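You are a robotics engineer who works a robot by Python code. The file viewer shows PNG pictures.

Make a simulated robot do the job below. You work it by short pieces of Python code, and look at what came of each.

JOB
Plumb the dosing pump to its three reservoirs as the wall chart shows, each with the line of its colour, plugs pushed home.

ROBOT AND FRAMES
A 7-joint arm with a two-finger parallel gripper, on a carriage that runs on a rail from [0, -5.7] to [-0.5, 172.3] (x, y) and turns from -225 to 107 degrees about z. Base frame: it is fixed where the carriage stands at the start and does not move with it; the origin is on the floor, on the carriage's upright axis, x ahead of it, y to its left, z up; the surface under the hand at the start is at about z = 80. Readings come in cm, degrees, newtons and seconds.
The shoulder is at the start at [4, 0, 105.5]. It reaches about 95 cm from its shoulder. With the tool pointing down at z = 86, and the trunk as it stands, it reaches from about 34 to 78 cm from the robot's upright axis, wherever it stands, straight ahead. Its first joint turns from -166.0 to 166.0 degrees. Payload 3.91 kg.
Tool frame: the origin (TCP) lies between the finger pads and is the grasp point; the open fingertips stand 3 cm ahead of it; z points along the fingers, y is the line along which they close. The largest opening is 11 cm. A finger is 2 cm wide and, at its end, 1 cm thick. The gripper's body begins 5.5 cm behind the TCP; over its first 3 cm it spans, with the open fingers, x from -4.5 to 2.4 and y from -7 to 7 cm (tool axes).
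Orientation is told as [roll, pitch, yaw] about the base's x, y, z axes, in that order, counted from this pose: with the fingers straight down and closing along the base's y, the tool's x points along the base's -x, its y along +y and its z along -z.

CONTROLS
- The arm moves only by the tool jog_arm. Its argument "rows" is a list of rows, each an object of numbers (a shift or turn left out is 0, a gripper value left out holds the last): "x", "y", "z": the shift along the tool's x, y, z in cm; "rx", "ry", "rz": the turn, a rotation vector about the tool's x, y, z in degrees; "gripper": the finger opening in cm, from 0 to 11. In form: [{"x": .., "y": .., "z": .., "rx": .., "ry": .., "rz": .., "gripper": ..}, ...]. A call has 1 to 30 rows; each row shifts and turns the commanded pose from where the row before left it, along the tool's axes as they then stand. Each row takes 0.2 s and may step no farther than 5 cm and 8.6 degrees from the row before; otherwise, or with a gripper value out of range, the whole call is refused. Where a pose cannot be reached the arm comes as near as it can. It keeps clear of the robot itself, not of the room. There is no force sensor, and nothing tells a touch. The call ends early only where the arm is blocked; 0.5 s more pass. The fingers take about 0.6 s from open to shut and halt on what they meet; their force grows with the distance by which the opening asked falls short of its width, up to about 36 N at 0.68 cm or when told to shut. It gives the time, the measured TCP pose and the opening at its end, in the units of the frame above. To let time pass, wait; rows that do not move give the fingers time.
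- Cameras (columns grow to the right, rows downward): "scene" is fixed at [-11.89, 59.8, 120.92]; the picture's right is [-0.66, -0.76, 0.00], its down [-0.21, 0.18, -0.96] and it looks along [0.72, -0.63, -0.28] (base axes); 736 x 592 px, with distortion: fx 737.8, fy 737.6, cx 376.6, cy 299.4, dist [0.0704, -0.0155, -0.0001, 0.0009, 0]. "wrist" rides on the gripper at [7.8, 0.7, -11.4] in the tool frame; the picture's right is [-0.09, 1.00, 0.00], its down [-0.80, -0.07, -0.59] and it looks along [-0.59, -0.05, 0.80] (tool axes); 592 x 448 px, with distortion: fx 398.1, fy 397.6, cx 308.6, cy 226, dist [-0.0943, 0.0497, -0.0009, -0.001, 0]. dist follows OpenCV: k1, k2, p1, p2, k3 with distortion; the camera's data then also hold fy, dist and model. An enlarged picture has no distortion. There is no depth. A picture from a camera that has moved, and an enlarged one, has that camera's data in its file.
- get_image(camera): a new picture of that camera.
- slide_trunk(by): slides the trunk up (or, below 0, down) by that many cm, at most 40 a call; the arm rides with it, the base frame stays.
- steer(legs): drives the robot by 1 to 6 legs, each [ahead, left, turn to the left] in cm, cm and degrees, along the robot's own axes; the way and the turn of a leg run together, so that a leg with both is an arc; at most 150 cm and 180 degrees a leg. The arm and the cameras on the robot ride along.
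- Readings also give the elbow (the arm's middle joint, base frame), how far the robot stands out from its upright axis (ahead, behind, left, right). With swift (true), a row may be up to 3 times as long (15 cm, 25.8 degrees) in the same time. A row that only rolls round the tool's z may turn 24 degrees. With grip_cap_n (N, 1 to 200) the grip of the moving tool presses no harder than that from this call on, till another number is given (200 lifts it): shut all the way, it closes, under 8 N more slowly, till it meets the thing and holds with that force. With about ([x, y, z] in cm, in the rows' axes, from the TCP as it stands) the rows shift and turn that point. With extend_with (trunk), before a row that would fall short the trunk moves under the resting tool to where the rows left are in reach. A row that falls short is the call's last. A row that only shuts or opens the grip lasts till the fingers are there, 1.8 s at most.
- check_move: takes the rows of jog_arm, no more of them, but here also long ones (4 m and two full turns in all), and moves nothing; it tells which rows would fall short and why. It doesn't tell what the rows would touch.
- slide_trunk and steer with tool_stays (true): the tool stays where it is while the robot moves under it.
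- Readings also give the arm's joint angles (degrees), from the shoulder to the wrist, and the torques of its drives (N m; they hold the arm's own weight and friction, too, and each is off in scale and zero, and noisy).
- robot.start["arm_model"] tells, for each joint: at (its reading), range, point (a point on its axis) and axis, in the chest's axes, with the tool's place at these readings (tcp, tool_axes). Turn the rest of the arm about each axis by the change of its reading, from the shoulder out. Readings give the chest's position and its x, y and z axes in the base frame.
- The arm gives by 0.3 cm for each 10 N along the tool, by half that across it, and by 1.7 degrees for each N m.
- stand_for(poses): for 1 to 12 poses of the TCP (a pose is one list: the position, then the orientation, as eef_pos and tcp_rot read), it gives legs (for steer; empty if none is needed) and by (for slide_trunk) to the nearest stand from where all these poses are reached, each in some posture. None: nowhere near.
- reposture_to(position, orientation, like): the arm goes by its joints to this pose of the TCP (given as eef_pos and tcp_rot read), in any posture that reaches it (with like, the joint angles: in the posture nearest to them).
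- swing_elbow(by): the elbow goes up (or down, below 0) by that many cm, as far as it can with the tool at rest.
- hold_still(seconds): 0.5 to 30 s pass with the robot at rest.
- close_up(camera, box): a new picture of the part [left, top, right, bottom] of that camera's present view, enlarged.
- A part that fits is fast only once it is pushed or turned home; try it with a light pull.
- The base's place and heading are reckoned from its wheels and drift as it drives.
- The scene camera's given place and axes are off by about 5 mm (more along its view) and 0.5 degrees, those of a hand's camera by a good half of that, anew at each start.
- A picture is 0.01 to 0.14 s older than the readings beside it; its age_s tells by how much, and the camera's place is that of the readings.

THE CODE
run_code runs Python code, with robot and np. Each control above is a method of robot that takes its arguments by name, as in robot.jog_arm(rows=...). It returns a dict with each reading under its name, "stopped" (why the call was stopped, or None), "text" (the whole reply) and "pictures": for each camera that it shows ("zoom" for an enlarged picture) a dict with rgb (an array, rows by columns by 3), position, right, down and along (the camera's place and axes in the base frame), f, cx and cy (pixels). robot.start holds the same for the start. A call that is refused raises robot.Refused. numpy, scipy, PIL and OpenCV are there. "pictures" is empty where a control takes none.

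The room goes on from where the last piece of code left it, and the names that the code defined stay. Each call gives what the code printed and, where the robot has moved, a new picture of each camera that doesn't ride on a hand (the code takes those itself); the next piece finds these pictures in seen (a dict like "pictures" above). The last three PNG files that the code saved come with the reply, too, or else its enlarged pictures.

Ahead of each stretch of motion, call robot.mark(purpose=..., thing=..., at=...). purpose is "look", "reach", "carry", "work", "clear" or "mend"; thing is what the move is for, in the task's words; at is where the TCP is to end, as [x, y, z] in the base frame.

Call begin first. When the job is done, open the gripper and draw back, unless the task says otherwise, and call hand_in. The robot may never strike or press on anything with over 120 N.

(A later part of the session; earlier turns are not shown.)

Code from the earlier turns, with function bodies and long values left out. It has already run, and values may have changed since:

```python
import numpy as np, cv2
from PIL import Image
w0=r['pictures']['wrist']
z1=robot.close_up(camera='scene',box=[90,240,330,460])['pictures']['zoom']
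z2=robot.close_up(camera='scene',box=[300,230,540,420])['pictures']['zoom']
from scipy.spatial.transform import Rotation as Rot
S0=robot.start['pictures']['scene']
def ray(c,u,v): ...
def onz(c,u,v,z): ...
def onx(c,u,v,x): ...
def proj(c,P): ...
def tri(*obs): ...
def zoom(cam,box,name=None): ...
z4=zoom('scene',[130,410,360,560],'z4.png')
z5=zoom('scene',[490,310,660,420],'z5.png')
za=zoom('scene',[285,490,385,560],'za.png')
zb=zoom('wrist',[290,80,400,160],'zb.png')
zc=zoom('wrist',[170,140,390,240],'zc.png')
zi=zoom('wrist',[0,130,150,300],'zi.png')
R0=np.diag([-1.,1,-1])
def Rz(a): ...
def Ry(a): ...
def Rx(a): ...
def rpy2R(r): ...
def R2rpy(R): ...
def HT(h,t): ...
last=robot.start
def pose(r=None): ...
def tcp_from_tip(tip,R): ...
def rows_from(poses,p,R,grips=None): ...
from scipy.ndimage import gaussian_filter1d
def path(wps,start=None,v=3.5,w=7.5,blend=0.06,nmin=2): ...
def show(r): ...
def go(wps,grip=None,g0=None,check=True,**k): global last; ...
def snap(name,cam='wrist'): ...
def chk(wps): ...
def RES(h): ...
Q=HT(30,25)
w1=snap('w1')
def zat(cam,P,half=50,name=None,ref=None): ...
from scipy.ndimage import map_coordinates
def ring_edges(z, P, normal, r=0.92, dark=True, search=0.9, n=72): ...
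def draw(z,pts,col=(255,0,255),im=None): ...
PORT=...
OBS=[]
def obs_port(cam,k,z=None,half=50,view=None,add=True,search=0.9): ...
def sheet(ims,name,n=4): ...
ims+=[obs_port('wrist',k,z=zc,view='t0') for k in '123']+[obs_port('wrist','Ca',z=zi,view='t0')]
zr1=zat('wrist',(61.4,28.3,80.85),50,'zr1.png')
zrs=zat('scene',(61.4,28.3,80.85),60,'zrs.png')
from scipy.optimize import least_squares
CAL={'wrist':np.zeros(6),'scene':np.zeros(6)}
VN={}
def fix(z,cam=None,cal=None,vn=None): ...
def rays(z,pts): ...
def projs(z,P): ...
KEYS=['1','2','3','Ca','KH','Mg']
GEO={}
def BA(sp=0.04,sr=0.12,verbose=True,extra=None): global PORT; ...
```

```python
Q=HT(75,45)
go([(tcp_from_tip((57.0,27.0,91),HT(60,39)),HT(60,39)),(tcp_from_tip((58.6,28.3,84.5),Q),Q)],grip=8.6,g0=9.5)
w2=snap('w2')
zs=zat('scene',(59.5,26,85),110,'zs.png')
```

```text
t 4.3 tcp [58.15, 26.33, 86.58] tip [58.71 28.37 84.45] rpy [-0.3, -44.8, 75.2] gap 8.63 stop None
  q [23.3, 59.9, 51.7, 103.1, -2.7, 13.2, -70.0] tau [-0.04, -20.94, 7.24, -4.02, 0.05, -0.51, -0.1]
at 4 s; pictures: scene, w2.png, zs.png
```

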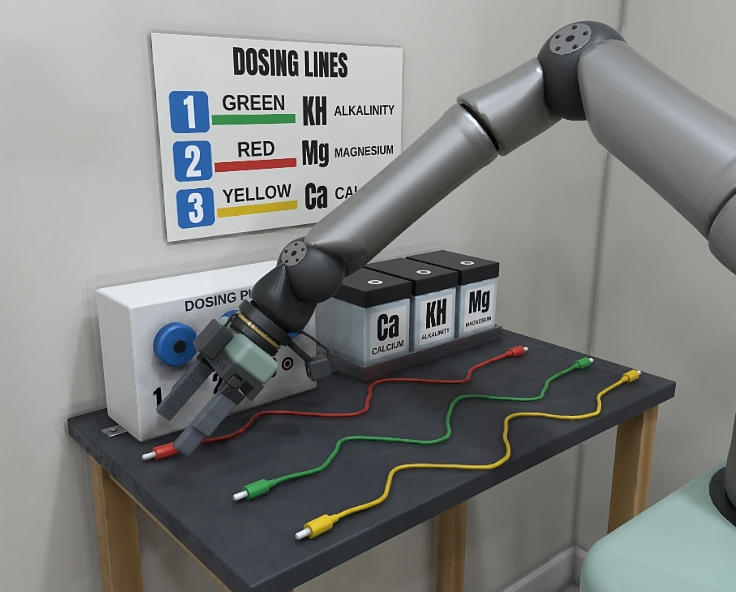

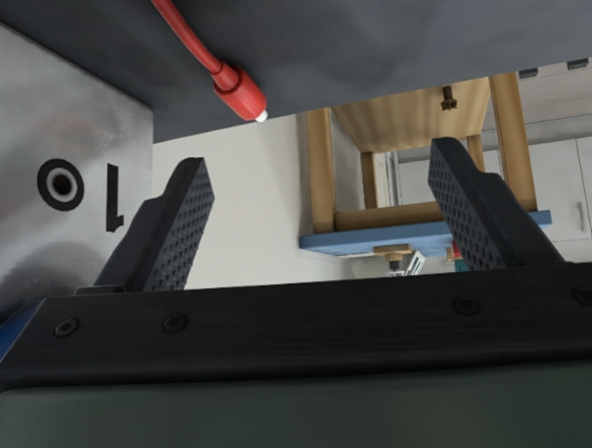

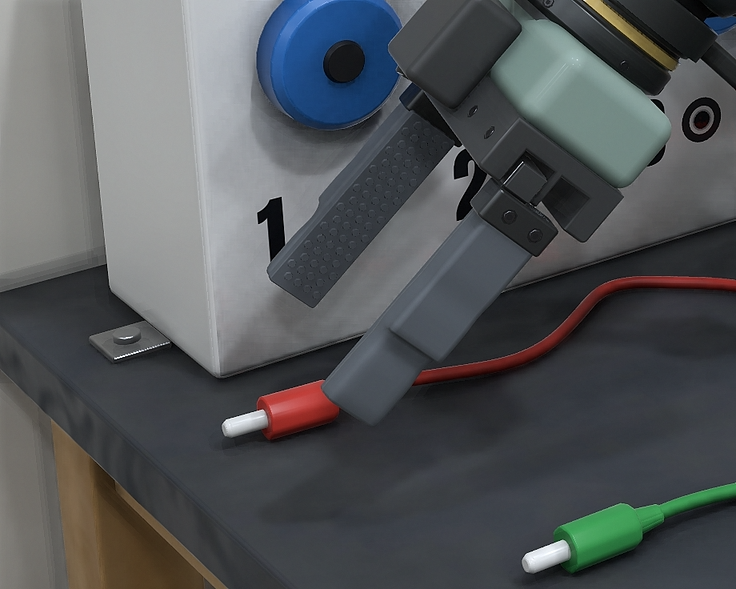

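```python
im=obs_port('wrist','1',half=55)
zr2=zat('wrist',(61.6,27.8,80.8),50,'zr2.png')
BA()
PL=dict(r=0.82,L=2.5,rp=0.35,Lp=1.45,ch=0.12,chf=0.05)
def circ(c,a,r,n=48):
    e1=np.cross(a,[0.3,0.5,0.8]);e1/=np.linalg.norm(e1);e2=np.cross(a,e1);t=np.linspace(0,2*np.pi,n,endpoint=False)
    return c+r*(np.outer(np.cos(t),e1)+np.outer(np.sin(t),e2))
def parts(F,a,m=None):
    m=m or PL
    body=np.vstack([circ(F,a,m['r']-m['chf']),circ(F-m['chf']*a,a,m['r']),circ(F-(m['L']-m['ch'])*a,a,m['r']),circ(F-m['L']*a,a,m['r']-m['ch'])])
    pin=np.vstack([circ(F,a,m['rp']),circ(F+(m['Lp']-0.12)*a,a,m['rp']),circ(F+m['Lp']*a,a,m['rp']-0.11)])
    boot=np.vstack([circ(F-m['L']*a,a,0.48),circ(F-(m['L']+1.0)*a,a,0.35),circ(F-(m['L']+1.6)*a,a,0.3)])
    return body,pin,boot
def hull(z,P): return cv2.convexHull(projs(z,P).astype(np.float32))[:,0].astype(float)
def sdist(H,p):
    e=np.roll(H,-1,0)-H;L=np.linalg.norm(e,axis=1);k=L>1e-6;n=np.c_[e[k,1],-e[k,0]]/L[k,None]
    if ((H[k]-H.mean(0))*n).sum()<0:n=-n
    return ((p[:,None,:]-H[k][None])*n[None]).sum(2).max(1)
def samp(H,n):
    Hc=np.vstack([H,H[:1]]);s=np.r_[0,np.cumsum(np.linalg.norm(np.diff(Hc,axis=0),axis=1))];t=np.linspace(0,s[-1],n,endpoint=False)
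    f=lambda t:np.c_[np.interp(t%s[-1],s,Hc[:,0]),np.interp(t%s[-1],s,Hc[:,1])]
    p=f(t);d=f(t+2)-f(t-2);nn=np.c_[d[:,1],-d[:,0]];nn/=np.linalg.norm(nn,axis=1)[:,None]
    if ((p-H.mean(0))*nn).sum()<0:nn=-nn
    return p,nn
def chan(z,col):
    I=z['rgb'].astype(np.float32);r,g,b=I[...,0],I[...,1],I[...,2]
    c={'red':r-np.maximum(g,b),'green':g-np.maximum(r,b),'yellow':np.minimum(r,g)-b,'pin':I.min(2)}[col]
    return cv2.GaussianBlur(c,(0,0),1.0)
def edges(C,p,n,w,thr):
    t=np.arange(-w,w+.01,0.5);out=[]
    for q,d in zip(p,n):
        xy=q+np.outer(t,d)
        if xy.min()<1 or xy[:,0].max()>C.shape[1]-2 or xy[:,1].max()>C.shape[0]-2: continue
        pr=map_coordinates(C,xy.T[::-1],order=1);g=-np.gradient(pr);i=np.argmax(g)
        if i<3 or i>len(t)-4: continue
        lo,hi=max(i-8,0),min(i+9,len(t))
        if pr[lo]-pr[hi-1]<thr: continue
        ww=np.clip(g[lo:hi]-0.4*g[i],0,None);out.append(q+d*(t[lo:hi]@ww/ww.sum()))
    return np.array(out).reshape(-1,2)
def fitplug(zs,col,F,a,shape=False,prior=None,occ=None,name='fit.png',ws=(0.4,0.25,0.12,0.08),usepin=True):
    F=np.array(F,float);a=np.array(a,float);a/=np.linalg.norm(a);m=dict(PL);F0,a0=F.copy(),a.copy()
    Cs=[(chan(z,col),chan(z,'pin')) for z in zs]
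    for w in ws:
        E=[]
        for iz,(z,(Cb,Cp)) in enumerate(zip(zs,Cs)):
            sc=z['f']/((F-z['position'])@z['along']);Hb,Hp,Ht=[hull(z,P) for P in parts(F,a,m)]
            O=[hull(z,P) for P in (occ or [])]
            p,n=samp(Hb,140);k=(sdist(Hp,p)>0.08*sc)&(sdist(Ht,p)>0.08*sc)
            if (z['position']-F)@a<0: k=(sdist(Ht,p)>0.08*sc)
            for H in O: k&=sdist(H,p)>0
            eb=edges(Cb,p[k],n[k],max(w*sc,5),18)
            p,n=samp(Hp,70);k=sdist(Hb,p)>0.06*sc
            for H in O: k&=sdist(H,p)>0
            ep=edges(Cp,p[k],n[k],max(min(w,0.25)*sc,5),35) if usepin else np.zeros((0,2))
            E.append((eb,ep,sc))
        e1=np.cross(a,[0.3,0.5,0.8]);e1/=np.linalg.norm(e1);e2=np.cross(a,e1)
        def un(x):
            b=a+x[3]*e1+x[4]*e2;mm=dict(m)
            if shape: mm.update(r=x[5],L=x[6],rp=x[7],Lp=x[8])
            return F+x[:3],b/np.linalg.norm(b),mm
        def res(x):
            G,b,mm=un(x);B,P,_=parts(G,b,mm);o=[]
            for z,(eb,ep,sc) in zip(zs,E):
                if len(eb):o.append(sdist(hull(z,B),eb)/sc/0.02)
                if len(ep):o.append(sdist(hull(z,P),ep)/sc/0.02)
            o.append((G-F0)/1.0);o.append((b-a0)/0.2)
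            if prior:o.append(prior(G,b))
            return np.concatenate(o)
        x0=np.r_[np.zeros(5),[m['r'],m['L'],m['rp'],m['Lp']] if shape else []]
        def jac(x):
            return np.array([(res(x+h)-res(x-h))/0.004 for h in np.eye(len(x))*0.002]).T
        s=least_squares(res,x0,jac=jac,loss='soft_l1' if w>0.2 else 'cauchy',f_scale=1.5,max_nfev=25);F,a,m=un(s.x)
    ims=[]
    for z,(eb,ep,sc) in zip(zs,E):
        im=z['rgb'].copy()
        for P in parts(F,a,m)[:2]: cv2.polylines(im,[(hull(z,P)*8).astype(np.int32)],True,(0,255,255),1,cv2.LINE_AA,3)
        im=draw(z,np.vstack([eb,ep]),im=im);c=projs(z,F-0.8*a)[0];h=2.9*sc
        ims.append(cv2.warpAffine(im,np.array([[200/h,0,200-c[0]*200/h],[0,200/h,200-c[1]*200/h]]),(400,400)))
    if name: sheet(ims,name,n=min(len(ims),3))
    print('plug F',F,'axis',a,'head %.1f elev %.1f'%(np.degrees(np.arctan2(a[1],a[0])),np.degrees(np.arcsin(a[2]))),'med res %.2f'%np.median(abs(s.fun)),[(len(e[0]),len(e[1])) for e in E],{k:round(v,3) for k,v in m.items()} if shape else '')
    return F,a,m
F,a,m=fitplug([fix(zb,vn=VN['t0']),fix(zr1,vn=VN['t1.9']),fix(zr2,vn=VN['t4.3']),fix(zrs)],'red',(61.68,28.8,80.8),(0.07,1,0),shape=True)
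p,R=pose()
zf=zoom('wrist',[170,110,470,230]);zf['cam']='wrist';zf['tcp']=pose()
g=last['finger_gap']/2
pts=[p+R@np.array([x,y,zz]) for x in(-1,1) for y in(-g,g) for zz in (3,0)]
im=draw(zf,projs(fix(zf),pts));im=draw(zf,projs(zf,pts),(0,255,0),im);Image.fromarray(im).resize((1184,im.shape[0]*2)).save('zf.png')
```

```text
cost 10.381387350686321 wrist [-0.25 -0.    0.5  -0.09 -0.3  -0.09] [0.18 0.19 0.17 0.19 0.23 0.21] 
scene [ 0.05  0.1  -0.4   0.37 -0.02 -0.64] [0.35 0.33 0.38 0.18 0.22 0.19]
{'1': array([66.67, 23.5 , 84.93]), '2': array([66.71, 15.46, 84.93]), '3': array([66.75,  7.43, 84.93]), 'Ca': array([67.91, -9.18, 93.47]), 'KH': array([ 67.96, -19.25,  93.47]), 'Mg': array([ 68.02, -29.33,  93.47])} [0.13 0.17 0.2  0.14 0.19 0.2  0.16 0.22 0.2  0.21 0.31 0.2  0.27 0.37
 0.2  0.32 0.44 0.2 ] r [0.95 1.11] pump heading 0.31537535933603533
[]
{'t0': array([-0.01, -0.  ,  0.01, -0.01,  0.04, -0.01]), 't1.9': array([ 0.01, -0.  , -0.01,  0.02, -0.04, -0.  ]), 't4.3': array([-0.01,  0.01,  0.01, -0.  , -0.01, -0.01])}
plug F [61.74 28.88 80.67] axis [ 0.08  1.   -0.01] head 85.4 elev -0.3 med res 0.59 [(119, 53), (118, 46), (116, 22), (102, 50)] {'r': np.float64(0.738), 'L': np.float64(2.393), 'rp': np.float64(0.318), 'Lp': np.float64(1.393), 'ch': 0.12, 'chf': 0.05}
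at 4 s; pictures: zr2.png, fit.png, zf.png
```

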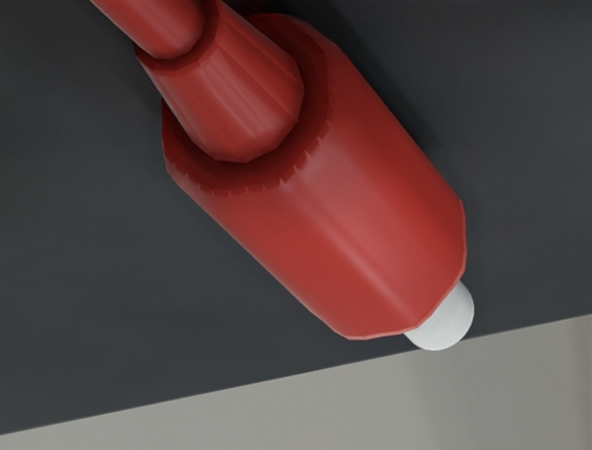

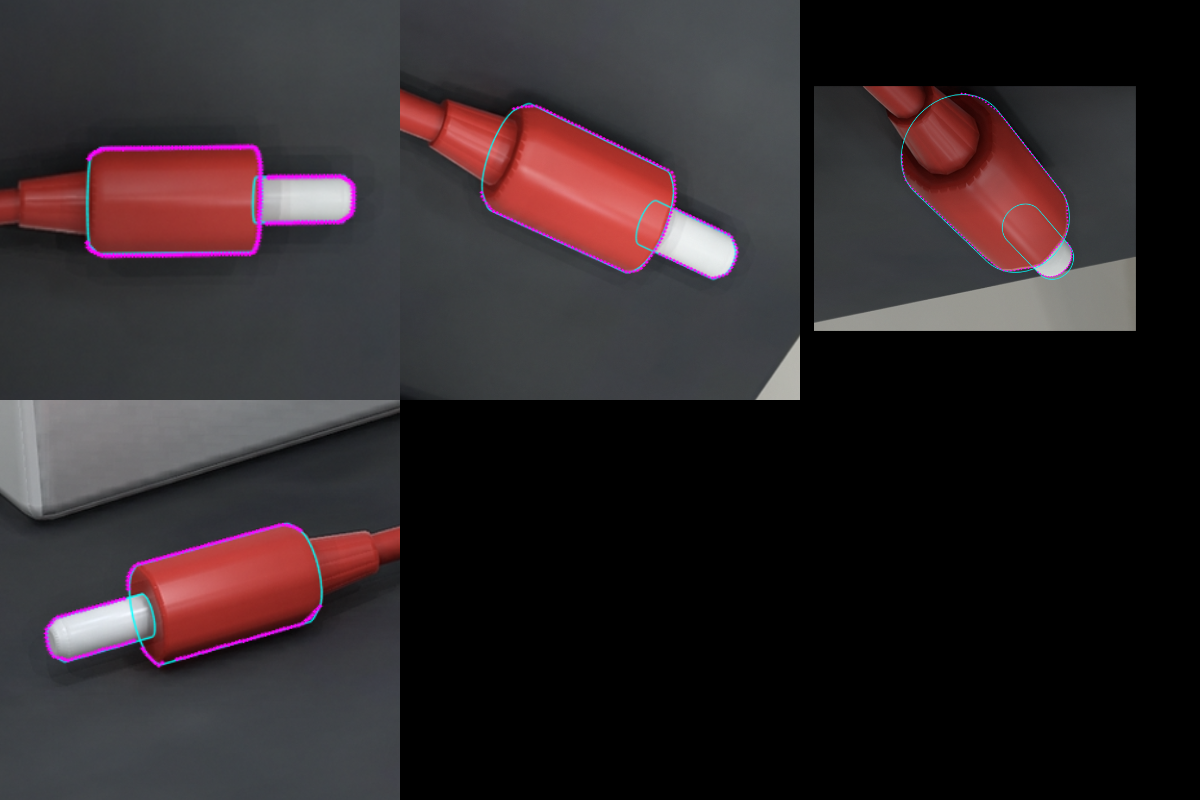

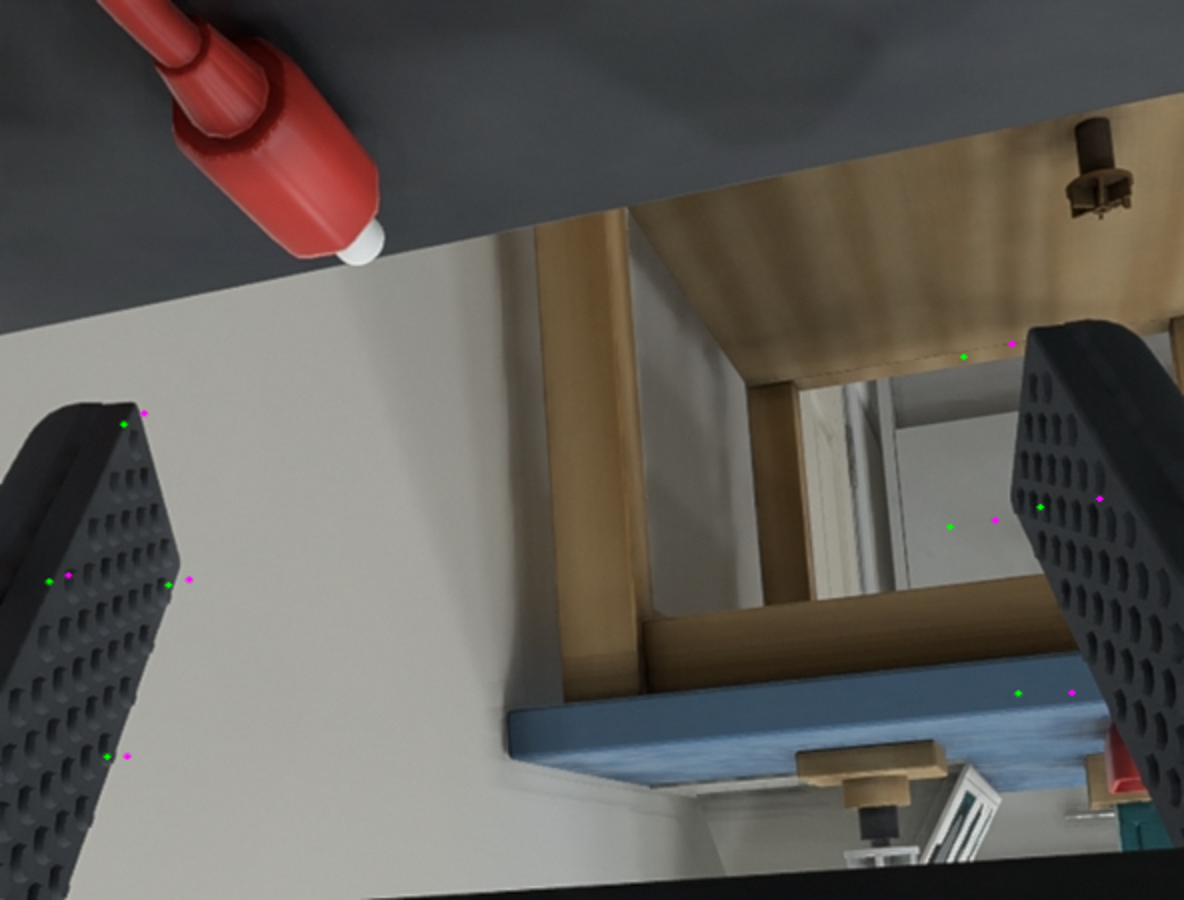

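```python
PL.update(r=0.74,L=2.4,rp=0.32,Lp=1.4)
FZ=[(8.63,zf)]
Q=HT(75,45)
go([(tcp_from_tip((58.85,28.55,80.85),Q),Q)],v=1.5)
last=robot.jog_arm(rows=[{'gripper':float(g)} for g in np.linspace(7.8,2.6,7)]);show(last)
w3=snap('w3')
p,R=pose()
zr3=zat('wrist',p+3*R[:,2],70,'zr3.png')
zs=zat('scene',(59,28,81.5),60,'zs.png')
```

```text
t 5.4 tcp [58.15, 26.5, 82.92] tip [58.68 28.55 80.8 ] rpy [0.5, -45.0, 74.7] gap 8.63 stop None
  q [22.4, 64.5, 50.5, 101.6, -4.2, 11.5, -71.5] tau [-0.22, -22.68, 8.33, -4.09, 0.15, -0.36, -0.14]
t 8.4 tcp [58.14, 26.5, 82.93] tip [58.68 28.55 80.81] rpy [0.4, -45.0, 74.7] gap 2.61 stop None
  q [22.4, 64.5, 50.5, 101.6, -4.2, 11.5, -71.5] tau [0.13, -21.61, 8.17, -4.44, 0.08, -0.26, -0.11]
at 8 s; pictures: scene, w3.png, zr3.png, zs.png
```

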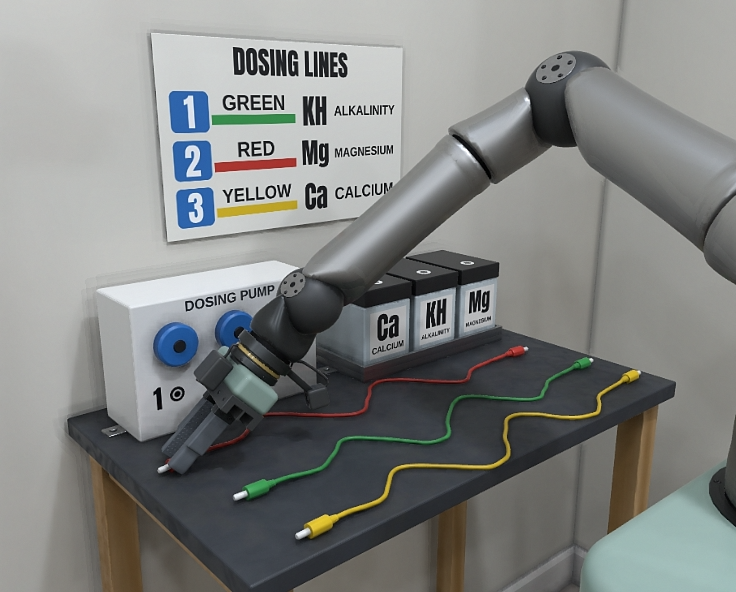

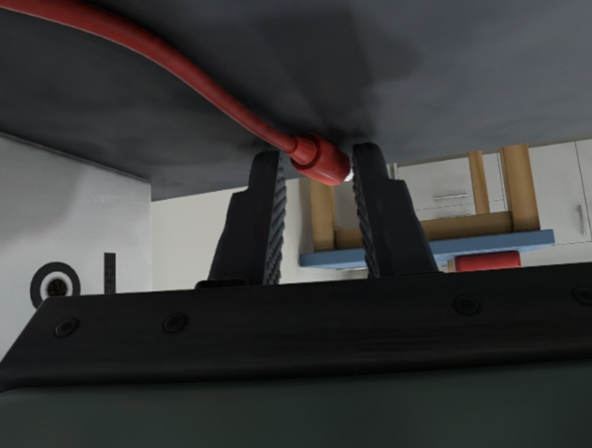

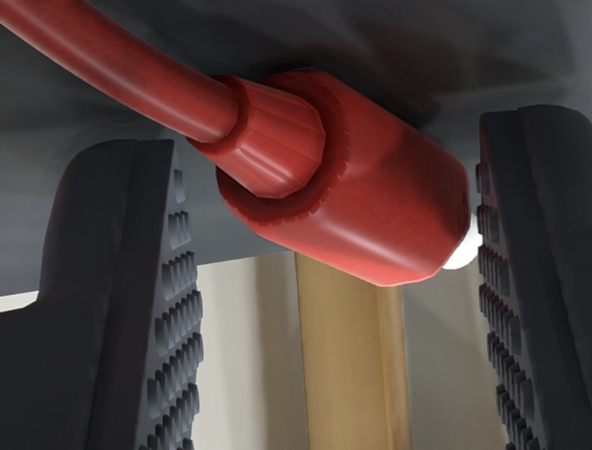

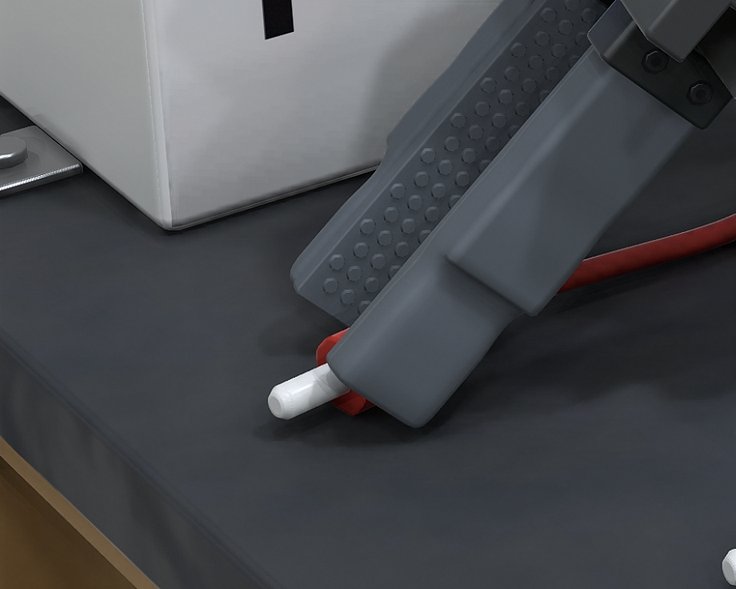

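```python
def fingers(p=None,R=None,gap=None,pad=0.08):
    if p is None: p,R=pose()
    g=(gap or last['finger_gap'])/2;out=[]
    for s in(-1,1):
        out.append(np.array([p+R@np.array([x,s*y,zz]) for x in(-1-pad,1+pad) for y in(g-pad+0.03,g+1.05+pad) for zz in(3+pad,-5)]))
    return out
p,R=pose()
F,a,m=fitplug([fix(zr3),fix(zs)],'red',(58.55,29.0,80.68),(-0.17,0.98,0),occ=fingers(),ws=(0.5,0.4,0.25,0.12,0.08))
tip=p+3*R[:,2];h=np.array([np.cos(np.radians(74.7)),np.sin(np.radians(74.7)),0])
print('front ahead of tip',(F-tip)@h,'mid',(F-1.2*a-tip)@h,(F-1.2*a-tip)@R[:,1])
```

```text
plug F [58.08 28.89 80.73] axis [-0.15  0.99 -0.04] head 98.6 elev -2.3 med res 0.70 [(102, 3), (9, 43)] 
front ahead of tip 0.16559897139715488 mid -0.9307464866889689 0.1866341140017343
at 8 s; pictures: fit.png
```

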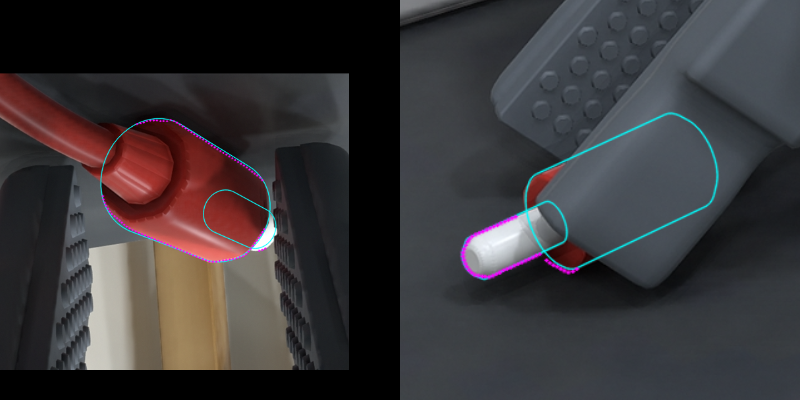

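```python
Q=HT(90,45)
go([(tcp_from_tip((58.25,27.92,80.85),Q),Q)],v=1.5,w=6)
p,R=pose()
zr3=zat('wrist',p+3*R[:,2],70,'zr3.png')
zs=zat('scene',(59,28,81.5),60,'zs.png')
F,a,m=fitplug([fix(zr3),fix(zs)],'red',F,a,occ=fingers(),ws=(0.5,0.4,0.25,0.12,0.08))
def rel(F,a):
    p,R=pose();tip=p+3*R[:,2];h=np.cross(R[:,1],[0,0,1.]);h/=np.linalg.norm(h)
    print('front ahead of tip %.2f; mid+1.2: %.2f lateral %.2f; axis below tip %.2f'%((F-tip)@h,(F-1.2*a-tip)@h+1.2,(F-1.2*a-tip)@R[:,1],tip[2]-(F-1.2*a)[2]))
rel(F,a)
```

```text
t 9.6 tcp [58.45, 25.64, 83.08] tip [58.45 27.75 80.95] rpy [0.0, -44.8, 89.9] gap 2.61 stop None
  q [24.0, 69.0, 54.0, 93.9, -9.2, 27.8, -80.3] tau [0.39, -21.95, 8.38, -3.98, 0.44, -0.27, -0.23]
plug F [58.25 28.83 80.64] axis [-0.16  0.99 -0.02] head 99.0 elev -1.3 med res 0.55 [(114, 0), (54, 44)] 
front ahead of tip 1.08; mid+1.2: 1.10 lateral 0.02; axis below tip 0.29
at 10 s; pictures: scene, zr3.png, zs.png, fit.png
```

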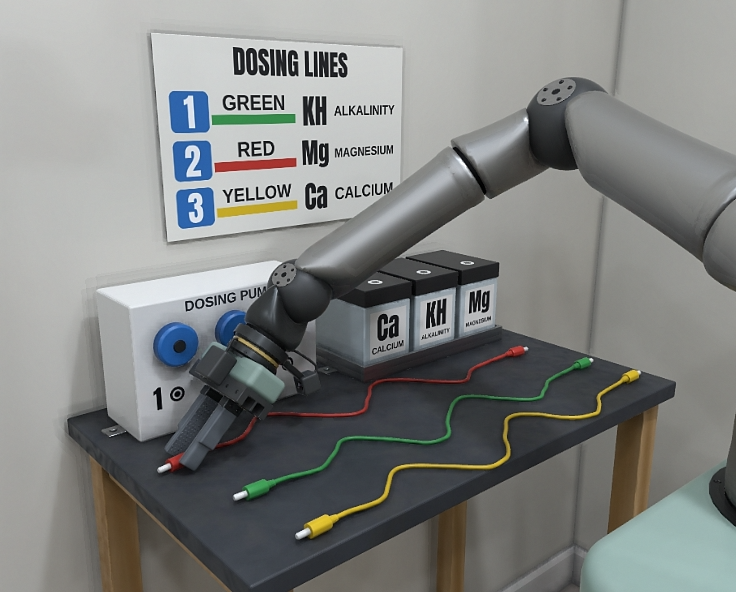

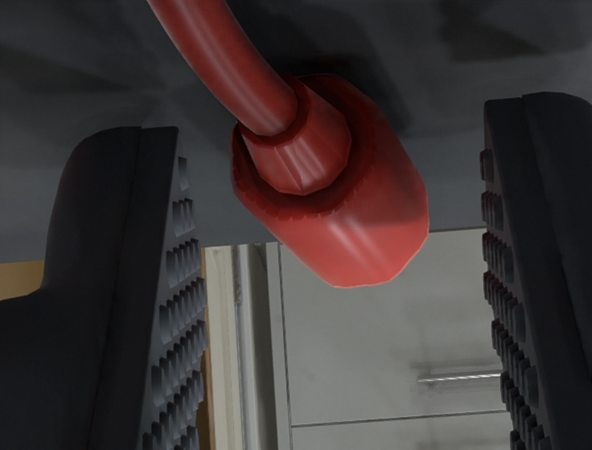

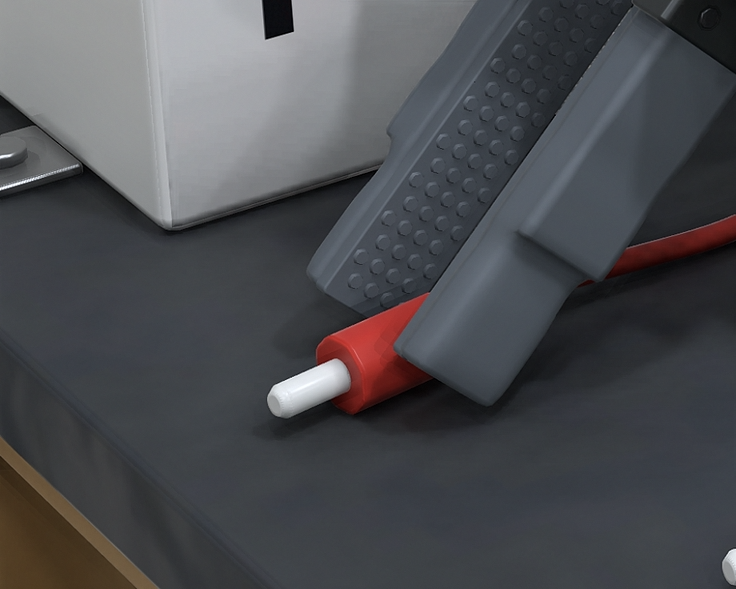

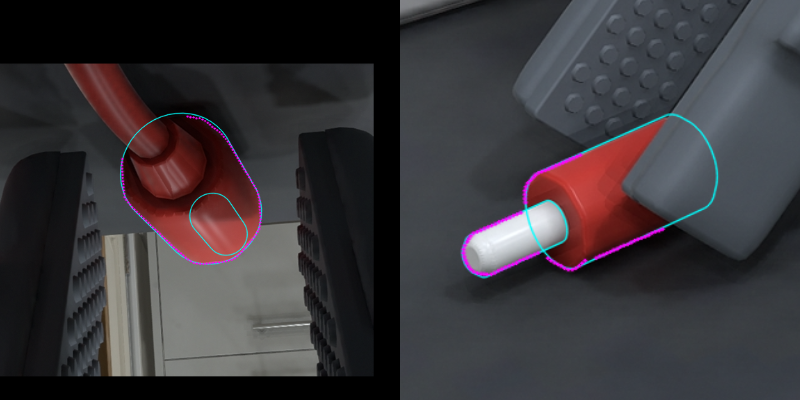

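```python
Ms=[((50.58,24.14,116.56),(0,-0.1,-0.1)),((53.83,23.28,100.67),(0.3,-25,30)),((58.15,26.33,86.58),(-0.3,-44.8,75.2)),((58.14,26.5,82.93),(0.4,-45,74.7)),((58.45,25.64,83.08),(0,-44.8,89.9))]
Ms=[(np.array(p),rpy2R(r)) for p,r in Ms]
Ts=[((55,24,98),HT(30,25)),((58.6,28.3,84.5),HT(75,45)),((58.85,28.55,80.85),HT(75,45)),((58.25,27.92,80.85),HT(90,45))]
def chain(x):
    p=np.array([50.6,24.1,116.55])+x[:3];R=Rot.from_rotvec(x[3:],degrees=True).as_matrix()@R0;C=[(p,R)]
    for (mp,mR),(t,Q) in zip(Ms,Ts):
        q=tcp_from_tip(t,Q);p=p+R@mR.T@(q-mp);R=R@mR.T@Q;C.append((p,R))
    return C
def er(x): return np.array([np.r_[m[0]-c[0],Rot.from_matrix(m[1]@c[1].T).as_rotvec(degrees=True)] for m,c in zip(Ms,chain(x))])
s=least_squares(lambda x:(er(x)/[.07,.07,.07,.2,.2,.2]).ravel(),np.zeros(6))
print(s.x);print(er(s.x));CH=chain(s.x)
for p,R in CH: print(p,p+3*R[:,2],R2rpy(R))
print(last['text'])
```

```text
[-0.02  0.01 -0.04  0.02  0.02 -0.03]
[[-0.    0.03  0.05 -0.02 -0.12 -0.07]
 [-0.04 -0.07  0.01  0.21  0.02  0.06]
 [ 0.05  0.07 -0.03 -0.04 -0.14  0.05]
 [-0.1   0.06 -0.07  0.04  0.14  0.03]
 [ 0.1  -0.09  0.04 -0.16  0.14 -0.07]]
[ 50.58  24.11 116.51] [ 50.58  24.11 113.51] [ 0.02  0.02 -0.03]
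[ 53.87  23.35 100.66] [54.96 23.98 97.94] [  0.09 -24.91  30.03]
[58.1  26.26 86.61] [58.65 28.3  84.48] [ -0.1  -44.8   75.01]
[58.24 26.44 83.  ] [58.79 28.49 80.88] [  0.2  -45.    74.81]
[58.35 25.73 83.04] [58.36 27.85 80.92] [ -0.19 -44.96  90.11]
time: 9.6
eef_pos: [58.45, 25.64, 83.08]
tcp_rot: [0.0, -44.8, 89.9]
finger_gap: 2.61
joint angles: [24.0, 69.0, 54.0, 93.9, -9.2, 27.8, -80.3]
joint torques: [0.39, -21.95, 8.38, -3.98, 0.44, -0.27, -0.23]
elbow: [38.64, -12.08, 117.05]
joints allow a turn about the tool's z of: [310.0, -130.0]
trunk travel left (down, up): [-50.0, 9.0]
robot x, y, heading: [-0.28, 0.01, 0.0]
stands out: [64.0, 20.9, 193.4, 26.7]
chest position: [0.04, 0.07, 105.45]
chest axes: [[1.0, 0.0, 0.0], [0.0, 1.0, 0.0], [0.0, 0.0, 1.0]]
at 10 s; pictures: none, as the robot has not moved
```

```python
CMD=[CH[-1][0].copy(),CH[-1][1].copy()]
def run(ps,gs=None,**kw):
    global last
    rows=rows_from(ps,CMD[0],CMD[1],gs)
    for i in range(0,len(rows),30):
        last=robot.jog_arm(rows=rows[i:i+30],**kw)
        if last['stopped']: print('STOPPED',last['text']); break
    if last['stopped']: CMD[:]=pose()
    else: CMD[:]=[np.array(ps[-1][0]),np.array(ps[-1][1])]
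    show(last);p,R=pose();print('  meas-cmd',p-CMD[0],Rot.from_matrix(R@CMD[1].T).as_rotvec(degrees=True));return last
def go(wps,grip=None,g0=None,then=None,**k):
    kw={a:k.pop(a) for a in ('grip_cap_n','extend_with') if a in k}
    ps=path(wps,start=tuple(CMD),**k)
    gs=[None]*len(ps)
    if grip is not None: gs=[grip]*len(ps) if g0 is None else list(np.linspace(g0,grip,len(ps)+1)[1:])
    for g in (then or []): ps.append(ps[-1]);gs.append(g)
    return run(ps,gs,**kw)
Q=HT(90,45)
go([(tcp_from_tip((58.3,27.93,80.8),Q),Q)],nmin=1,v=5,then=[1.8,0])
p,R=pose()
zr4=zat('wrist',p+3*R[:,2],60,'zr4.png')
zs=zat('scene',(59,28,81.5),60,'zs.png')
F,a,m=fitplug([fix(zr4),fix(zs)],'red',(58.3,28.9,80.68),(0,1,0),occ=fingers(),ws=(0.4,0.25,0.12,0.08))
rel(F,a)
```

```text
t 10.7 tcp [58.33, 25.7, 83.0] tip [58.34 27.81 80.87] rpy [0.0, -44.8, 89.8] gap 1.33 stop None
  q [23.9, 69.1, 53.9, 94.1, -9.2, 27.5, -80.2] tau [-0.54, -22.71, 8.21, -3.84, 0.29, -0.14, -0.15]
  meas-cmd [ 0.03 -0.11  0.08] [-0.2  0.  -0.2]
plug F [58.18 29.05 80.71] axis [-0.11  0.99  0.02] head 96.2 elev 1.3 med res 0.70 [(23, 0), (55, 45)] 
front ahead of tip 1.23; mid+1.2: 1.24 lateral 0.03; axis below tip 0.18
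at 11 s; pictures: scene, zr4.png, zs.png, fit.png
```

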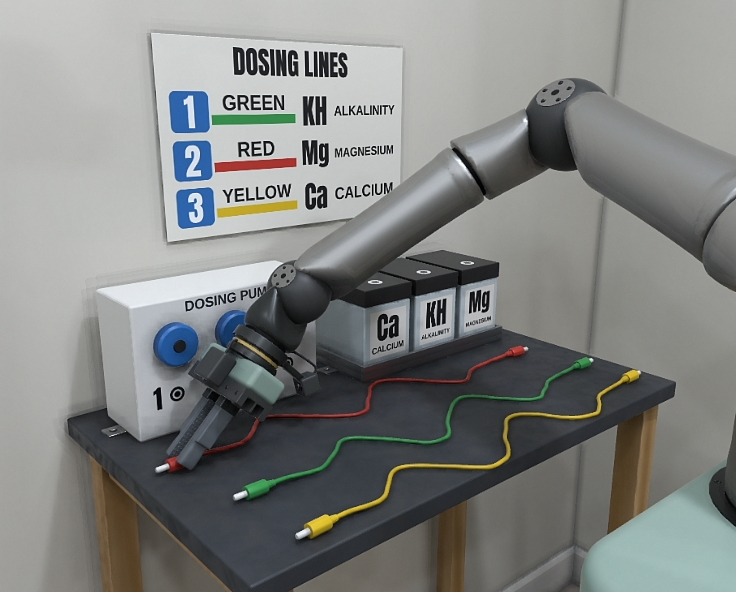

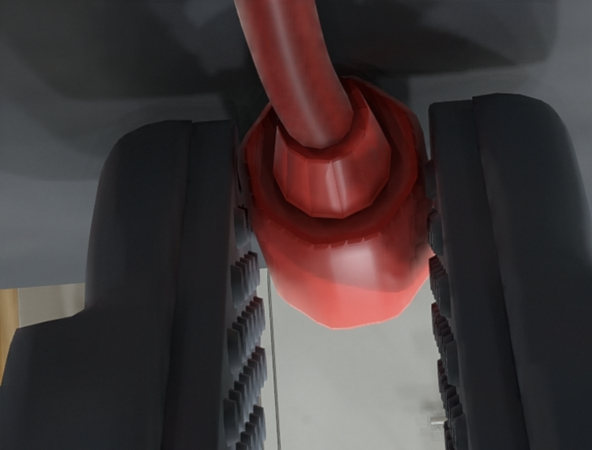

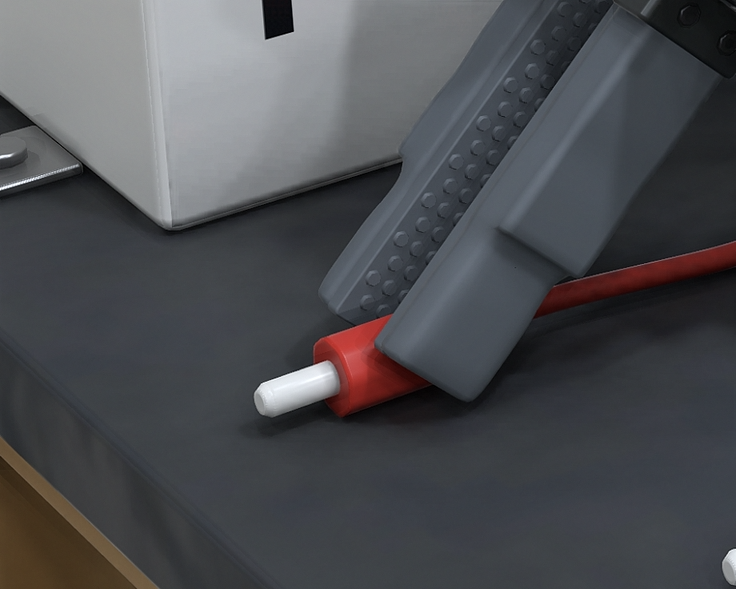

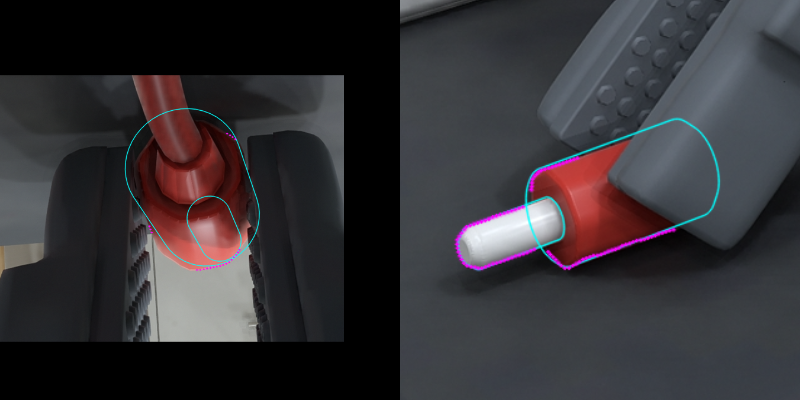

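```python
FZ+=[(2.61,zr3),(1.33,zr4)]
robot.mark(purpose='carry',thing='red line plug to pump port 2',at=[63.4,15.46,87.2])
def W(tip,h,t=45): 
    Q=HT(h,t);return (tcp_from_tip(tip,Q),Q)
go([W((58.0,26.5,84.0),82),W((58.0,20,85.5),40),W((60.0,15.46,85.1),0)])
w5=snap('w5')
zs=zat('scene',(63,15.5,85.5),70,'zs.png')
p,R=pose()
zr5=zat('wrist',p+3*R[:,2]+np.array([0,0,0.5]),60,'zr5.png')
```

```text
t 13.8 tcp [57.88, 15.47, 87.17] tip [60.   15.47 85.05] rpy [-0.3, -44.9, 0.3] gap 1.33 stop None
  q [8.9, 42.9, 36.0, 122.1, 49.6, -40.8, -46.5] tau [-0.11, -18.85, 3.26, -5.7, -0.4, -0.68, -0.23]
  meas-cmd [ 0.    0.01 -0.05] [-0.21  0.1   0.09]
at 14 s; pictures: scene, w5.png, zs.png, zr5.png
```

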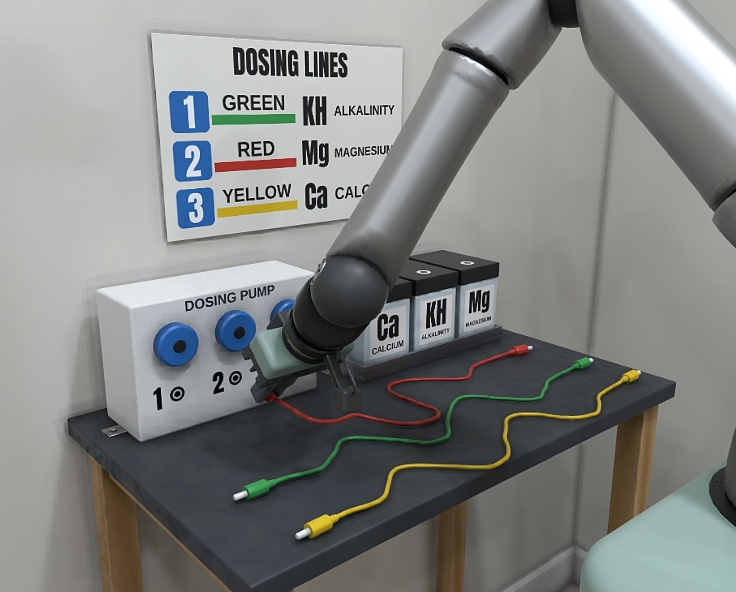

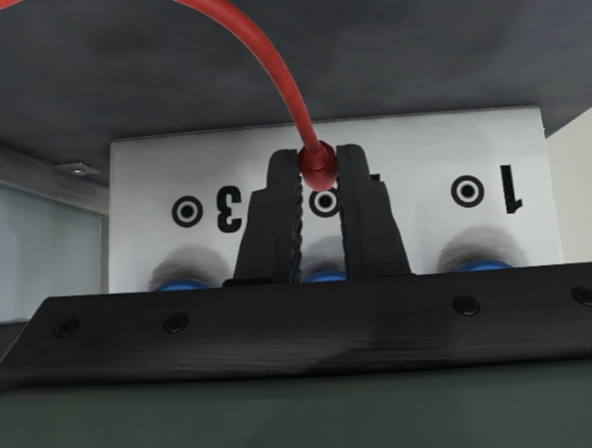

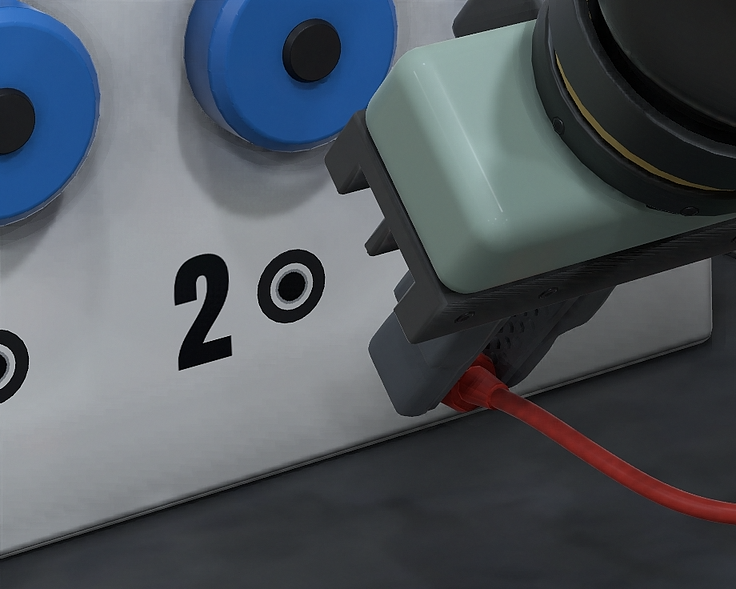

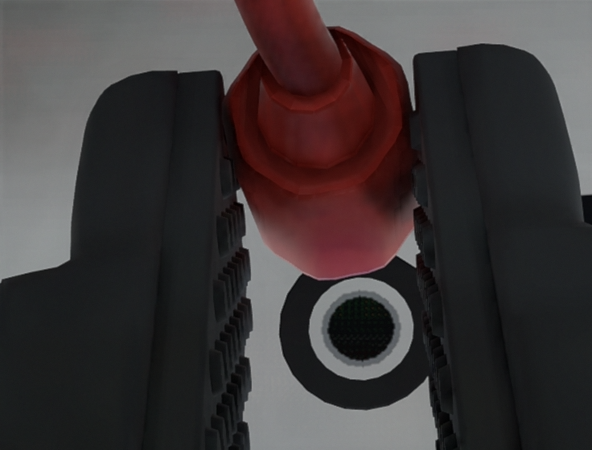

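```python
ims=[obs_port('wrist',k,half=50) for k in '13']
ims.append(obs_port('wrist','2',z=zr5))
o=OBS[-1];c=projs(fix(zr5),PORT['2'])[0];pts=o['pts'];o['pts']=pts[((pts[:,0]<410)&(pts[:,1]>290))]
sheet(ims,'rings.png',3)
# finger corners: (zoom, gap, side, x-side, u, v)
FC=[(zf,8.63,-1,1,68,202),(zf,8.63,-1,-1,90,283.5),(zf,8.63,1,1,514.5,165),(zf,8.63,1,-1,505.5,248.5),(zr3,2.61,-1,1,177,127),(zr3,2.61,1,1,485,102),(zr5,1.33,-1,1,221,71),(zr5,1.33,1,1,415,54),(zi,11.01,-1,1,479,84),(zi,11.01,-1,-1,512,191)]
def fres(cal,s=0.1,w=1.0):
    o=[]
    for z,g,sy,sx,u,v in FC:
        p,R=z['tcp'];zz=fix(z,'wrist',cal);P=p+R@np.array([sx*w,sy*(g/2+s),3]);sc=zz['f']/((P-zz['position'])@zz['along'])
        o.append((projs(zz,P)[0]-[u,v])/sc)
    return np.array(o)
BA()
print(fres(CAL))
s=least_squares(lambda x:fres({'wrist':np.r_[x[:3],CAL['wrist'][3:]]},x[3],x[4]).ravel(),np.r_[CAL['wrist'][:3],0.1,1]);print(s.x,s.fun)
```

```text
cost 13.773119632265288 wrist [-0.46  0.14  0.39 -0.16 -0.26  0.08] [0.08 0.16 0.06 0.15 0.16 0.12] 
scene [ 0.04 -0.   -0.37  0.42  0.04 -0.53] [0.34 0.32 0.26 0.16 0.2  0.17]
{'1': array([66.78, 23.33, 85.11]), '2': array([66.8 , 15.3 , 85.11]), '3': array([66.82,  7.27, 85.11]), 'Ca': array([67.89, -9.31, 93.67]), 'KH': array([ 67.9 , -19.37,  93.67]), 'Mg': array([ 67.93, -29.42,  93.67])} [0.06 0.08 0.14 0.06 0.09 0.14 0.08 0.1  0.14 0.12 0.14 0.14 0.17 0.17
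 0.14 0.22 0.22 0.14] r [0.95 1.11] pump heading 0.11177633010268932
[]
{'t0': array([-0.01, -0.  ,  0.01, -0.01,  0.02, -0.02]), 't1.9': array([ 0.04, -0.01, -0.01, -0.01, -0.09, -0.  ]), 't13.8': array([-0.01,  0.  , -0.03,  0.1 ,  0.04,  0.03]), 't4.3': array([-0.01,  0.01,  0.03, -0.01, -0.04, -0.01])}
[[ 0.19 -0.04]
 [ 0.21 -0.01]
 [ 0.08 -0.03]
 [ 0.09  0.06]
 [ 0.16 -0.08]
 [ 0.15 -0.08]
 [ 0.27 -0.28]
 [ 0.28 -0.28]
 [ 0.15 -0.28]
 [ 0.19 -0.26]]
[-0.28  0.01  0.55  0.09  0.94] [-0.    0.12 -0.01  0.06 -0.05  0.12 -0.04  0.13 -0.01  0.07 -0.01  0.07
  0.1  -0.13  0.12 -0.13 -0.05 -0.13 -0.04 -0.18]
at 14 s; pictures: rings.png
```

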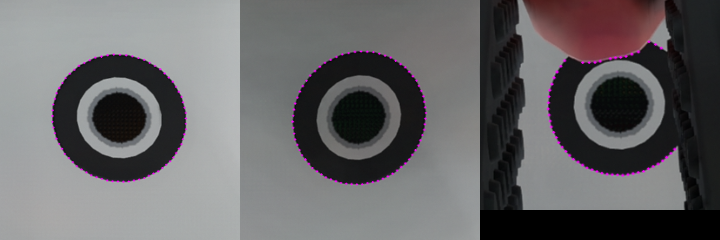

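```python
def mount(z):
    p,R=z['tcp'];B=np.array([z['right'],z['down'],z['along']]).T
    return R.T@(z['position']-p),R.T@B
for n,z in dict(w0=w0,zi=zi,w1=w1,zr1=zr1,w2=w2,zf=zf,w3=w3,zr3=zr3,zr4=zr4,w5=w5,zr5=zr5).items():
    t,B=mount(z);print(n,t,Rot.from_matrix(B).as_rotvec(degrees=True),z['f'],z['cx'],z['cy'],z['rgb'].shape,z['age_s'])
r=robot.get_image(camera='wrist');print(r['text'])
zz=zoom('wrist',[260,120,380,210],'zz.png');print({k:v for k,v in zz.items() if k!='rgb'})
```

```text
w0 [  7.75   0.69 -11.43] [-27.51 -30.08  91.39] 398.1 308.6 226.0 (448, 592, 3) 0.136
zi [  7.75   0.69 -11.43] [-27.51 -30.08  91.39] 1011.5 823.8 253.5 (450, 592, 3) 0.136
w1 [  7.91   0.74 -11.44] [-27.59 -30.21  91.38] 398.1 308.6 226.0 (448, 592, 3) 0.13
zr1 [  7.91   0.74 -11.44] [-27.59 -30.21  91.38] 2248.8 269.5 1203.8 (450, 592, 3) 0.13
w2 [  8.     0.69 -11.41] [-27.56 -30.04  91.49] 398.1 308.6 226.0 (448, 592, 3) 0.133
zf [  8.     0.69 -11.41] [-27.56 -30.04  91.49] 770.4 272.6 335.9 (450, 592, 3) 0.133
w3 [  7.84   0.66 -11.46] [-27.6  -30.06  91.51] 398.1 308.6 226.0 (448, 592, 3) 0.121
zr3 [  7.9    0.73 -11.32] [-27.45 -30.22  91.46] 1669.7 298.2 445.3 (450, 592, 3) 0.117
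zr4 [  7.7    0.65 -11.2 ] [-27.58 -30.14  91.43] 1949.5 293.7 499.1 (450, 592, 3) 0.114
w5 [  7.74   0.55 -11.39] [-27.56 -30.18  91.44] 398.1 308.6 226.0 (448, 592, 3) 0.122
zr5 [  7.74   0.55 -11.39] [-27.56 -30.18  91.44] 1950.9 278.9 449.9 (450, 592, 3) 0.122
taken
{'position': array([44.36, 16.01, 89.77]), 'right': array([0.06, 1.  , 0.06]), 'down': array([ 0.15, -0.07,  0.99]), 'along': array([ 0.99, -0.05, -0.15]), 'f': 1948.1, 'cx': 239.2, 'cy': 526.3, 'age_s': 0.122}
at 14 s; pictures: zz.png
```

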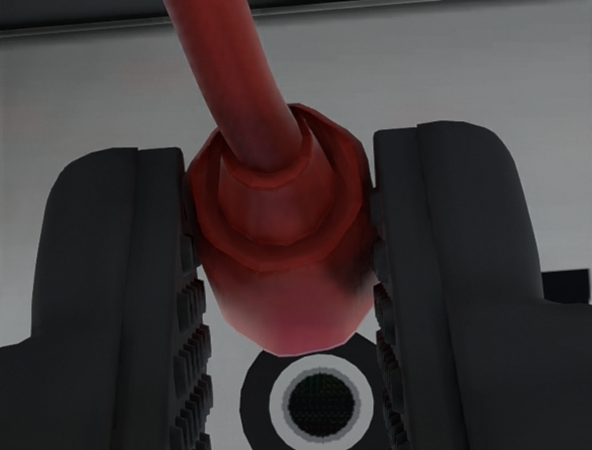

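```python
MB=Rot.from_matrix(np.array([mount(z)[1] for z in (w0,w1,w2,w3,zr3,zr4,w5)])).mean().as_matrix()
MT=np.array([7.83,0.68,-11.39])
def norm(z,cmd=None,wc=1.0):
    if 'raw' in z: return z
    z['raw']={k:z[k] for k in('position','right','down','along','tcp')}
    p,R=z['tcp'];B=np.array([z['right'],z['down'],z['along']]).T
    Rm=Rot.from_matrix(np.array([R,B@MB.T])).mean([1,2]).as_matrix()
    cmd=cmd or CMD
    pm=(p+z['position']-Rm@MT+wc*cmd[0])/(2+wc)
    B=Rm@MB;z.update(position=pm+Rm@MT,right=B[:,0],down=B[:,1],along=B[:,2],tcp=(pm,Rm),cam='wrist');return z
cm={'t0':CH[0],'t1.9':CH[1],'t4.3':CH[2],'t13.8':tuple(CMD)}
for o in OBS:
    if o['cam']=='wrist': norm(o['z'],cm[o['view']])
for z,c in ((zb,CH[0]),(zr1,CH[1]),(zr2,CH[2]),(zf,CH[2]),(zr3,CH[4]),(zr4,W((58.3,27.93,80.8),90)),(zr5,CMD)): norm(z,c)
_zat=zat
def zat(cam,P,half=50,name=None,wc=1.0):
    z=_zat(cam,P,half,name)
    return norm(z,wc=wc) if cam=='wrist' else z
s=least_squares(lambda x:fres({'wrist':np.r_[x[:3],CAL['wrist'][3:]]},x[3],x[4]).ravel(),np.r_[CAL['wrist'][:3],0.1,1]);print(s.x,s.fun)
def fextra(cal):
    f=fres(cal,s.x[3]*0+FS,FW);return np.r_[f[:,0]/0.04,f[:,1]/0.25]
FS,FW=s.x[3],s.x[4]
BA(sp=0.045,sr=0.06)
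BA(sp=0.045,sr=0.06,extra=fextra);print(fres(CAL,FS,FW).T)
```

```text
[-0.3  -0.04  0.52  0.09  0.96] [-0.01 -0.01 -0.   -0.02  0.   -0.01  0.01  0.05  0.01  0.   -0.    0.
 -0.01  0.01 -0.01  0.01 -0.01 -0.01  0.01 -0.03]
cost 11.999044687483735 wrist [-0.4   0.12  0.45 -0.18 -0.19  0.17] [0.08 0.15 0.06 0.14 0.13 0.09] 
scene [ 0.01  0.02 -0.26  0.4  -0.   -0.49] [0.34 0.31 0.25 0.16 0.19 0.16]
{'1': array([66.73, 23.45, 85.12]), '2': array([66.74, 15.45, 85.12]), '3': array([66.74,  7.45, 85.12]), 'Ca': array([67.77, -9.05, 93.66]), 'KH': array([ 67.76, -19.04,  93.66]), 'Mg': array([ 67.77, -29.04,  93.66])} [0.06 0.08 0.14 0.06 0.08 0.14 0.07 0.09 0.14 0.09 0.14 0.13 0.13 0.17
 0.13 0.17 0.22 0.13] r [0.95 1.1 ] pump heading 0.040841778386156796
[]
{'t0': array([-0.01,  0.01, -0.  ,  0.01,  0.01,  0.01]), 't1.9': array([ 0.03, -0.01,  0.  , -0.01, -0.02,  0.  ]), 't13.8': array([-0.01, -0.01,  0.01,  0.03, -0.  , -0.01]), 't4.3': array([-0.01,  0.01, -0.01,  0.  , -0.  , -0.01])}
cost 13.613299475042277 wrist [-0.34 -0.01  0.49 -0.22 -0.13  0.13] [0.04 0.08 0.04 0.11 0.12 0.09] 
scene [ 0.01  0.1  -0.3   0.38 -0.04 -0.54] [0.34 0.31 0.21 0.16 0.19 0.16]
{'1': array([66.71, 23.54, 85.01]), '2': array([66.73, 15.54, 85.  ]), '3': array([66.74,  7.54, 85.01]), 'Ca': array([67.77, -8.96, 93.55]), 'KH': array([ 67.78, -18.95,  93.55]), 'Mg': array([ 67.81, -28.96,  93.55])} [0.05 0.04 0.08 0.06 0.04 0.08 0.07 0.05 0.08 0.09 0.1  0.09 0.13 0.13
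 0.09 0.17 0.18 0.09] r [0.95 1.1 ] pump heading 0.10496472203677966
[]
{'t0': array([-0.  , -0.  , -0.01, -0.01,  0.01,  0.02]), 't1.9': array([ 0.04, -0.  ,  0.01, -0.01, -0.03,  0.01]), 't13.8': array([-0.05, -0.01,  0.01,  0.05,  0.  , -0.01]), 't4.3': array([ 0.01,  0.02, -0.01,  0.  , -0.  , -0.01])}
[[ 0.    0.01 -0.    0.    0.01 -0.   -0.01 -0.   -0.    0.02]
 [-0.05 -0.07 -0.05 -0.   -0.04 -0.04 -0.04 -0.03 -0.05 -0.08]]
at 14 s; pictures: none, as the robot has not moved
```

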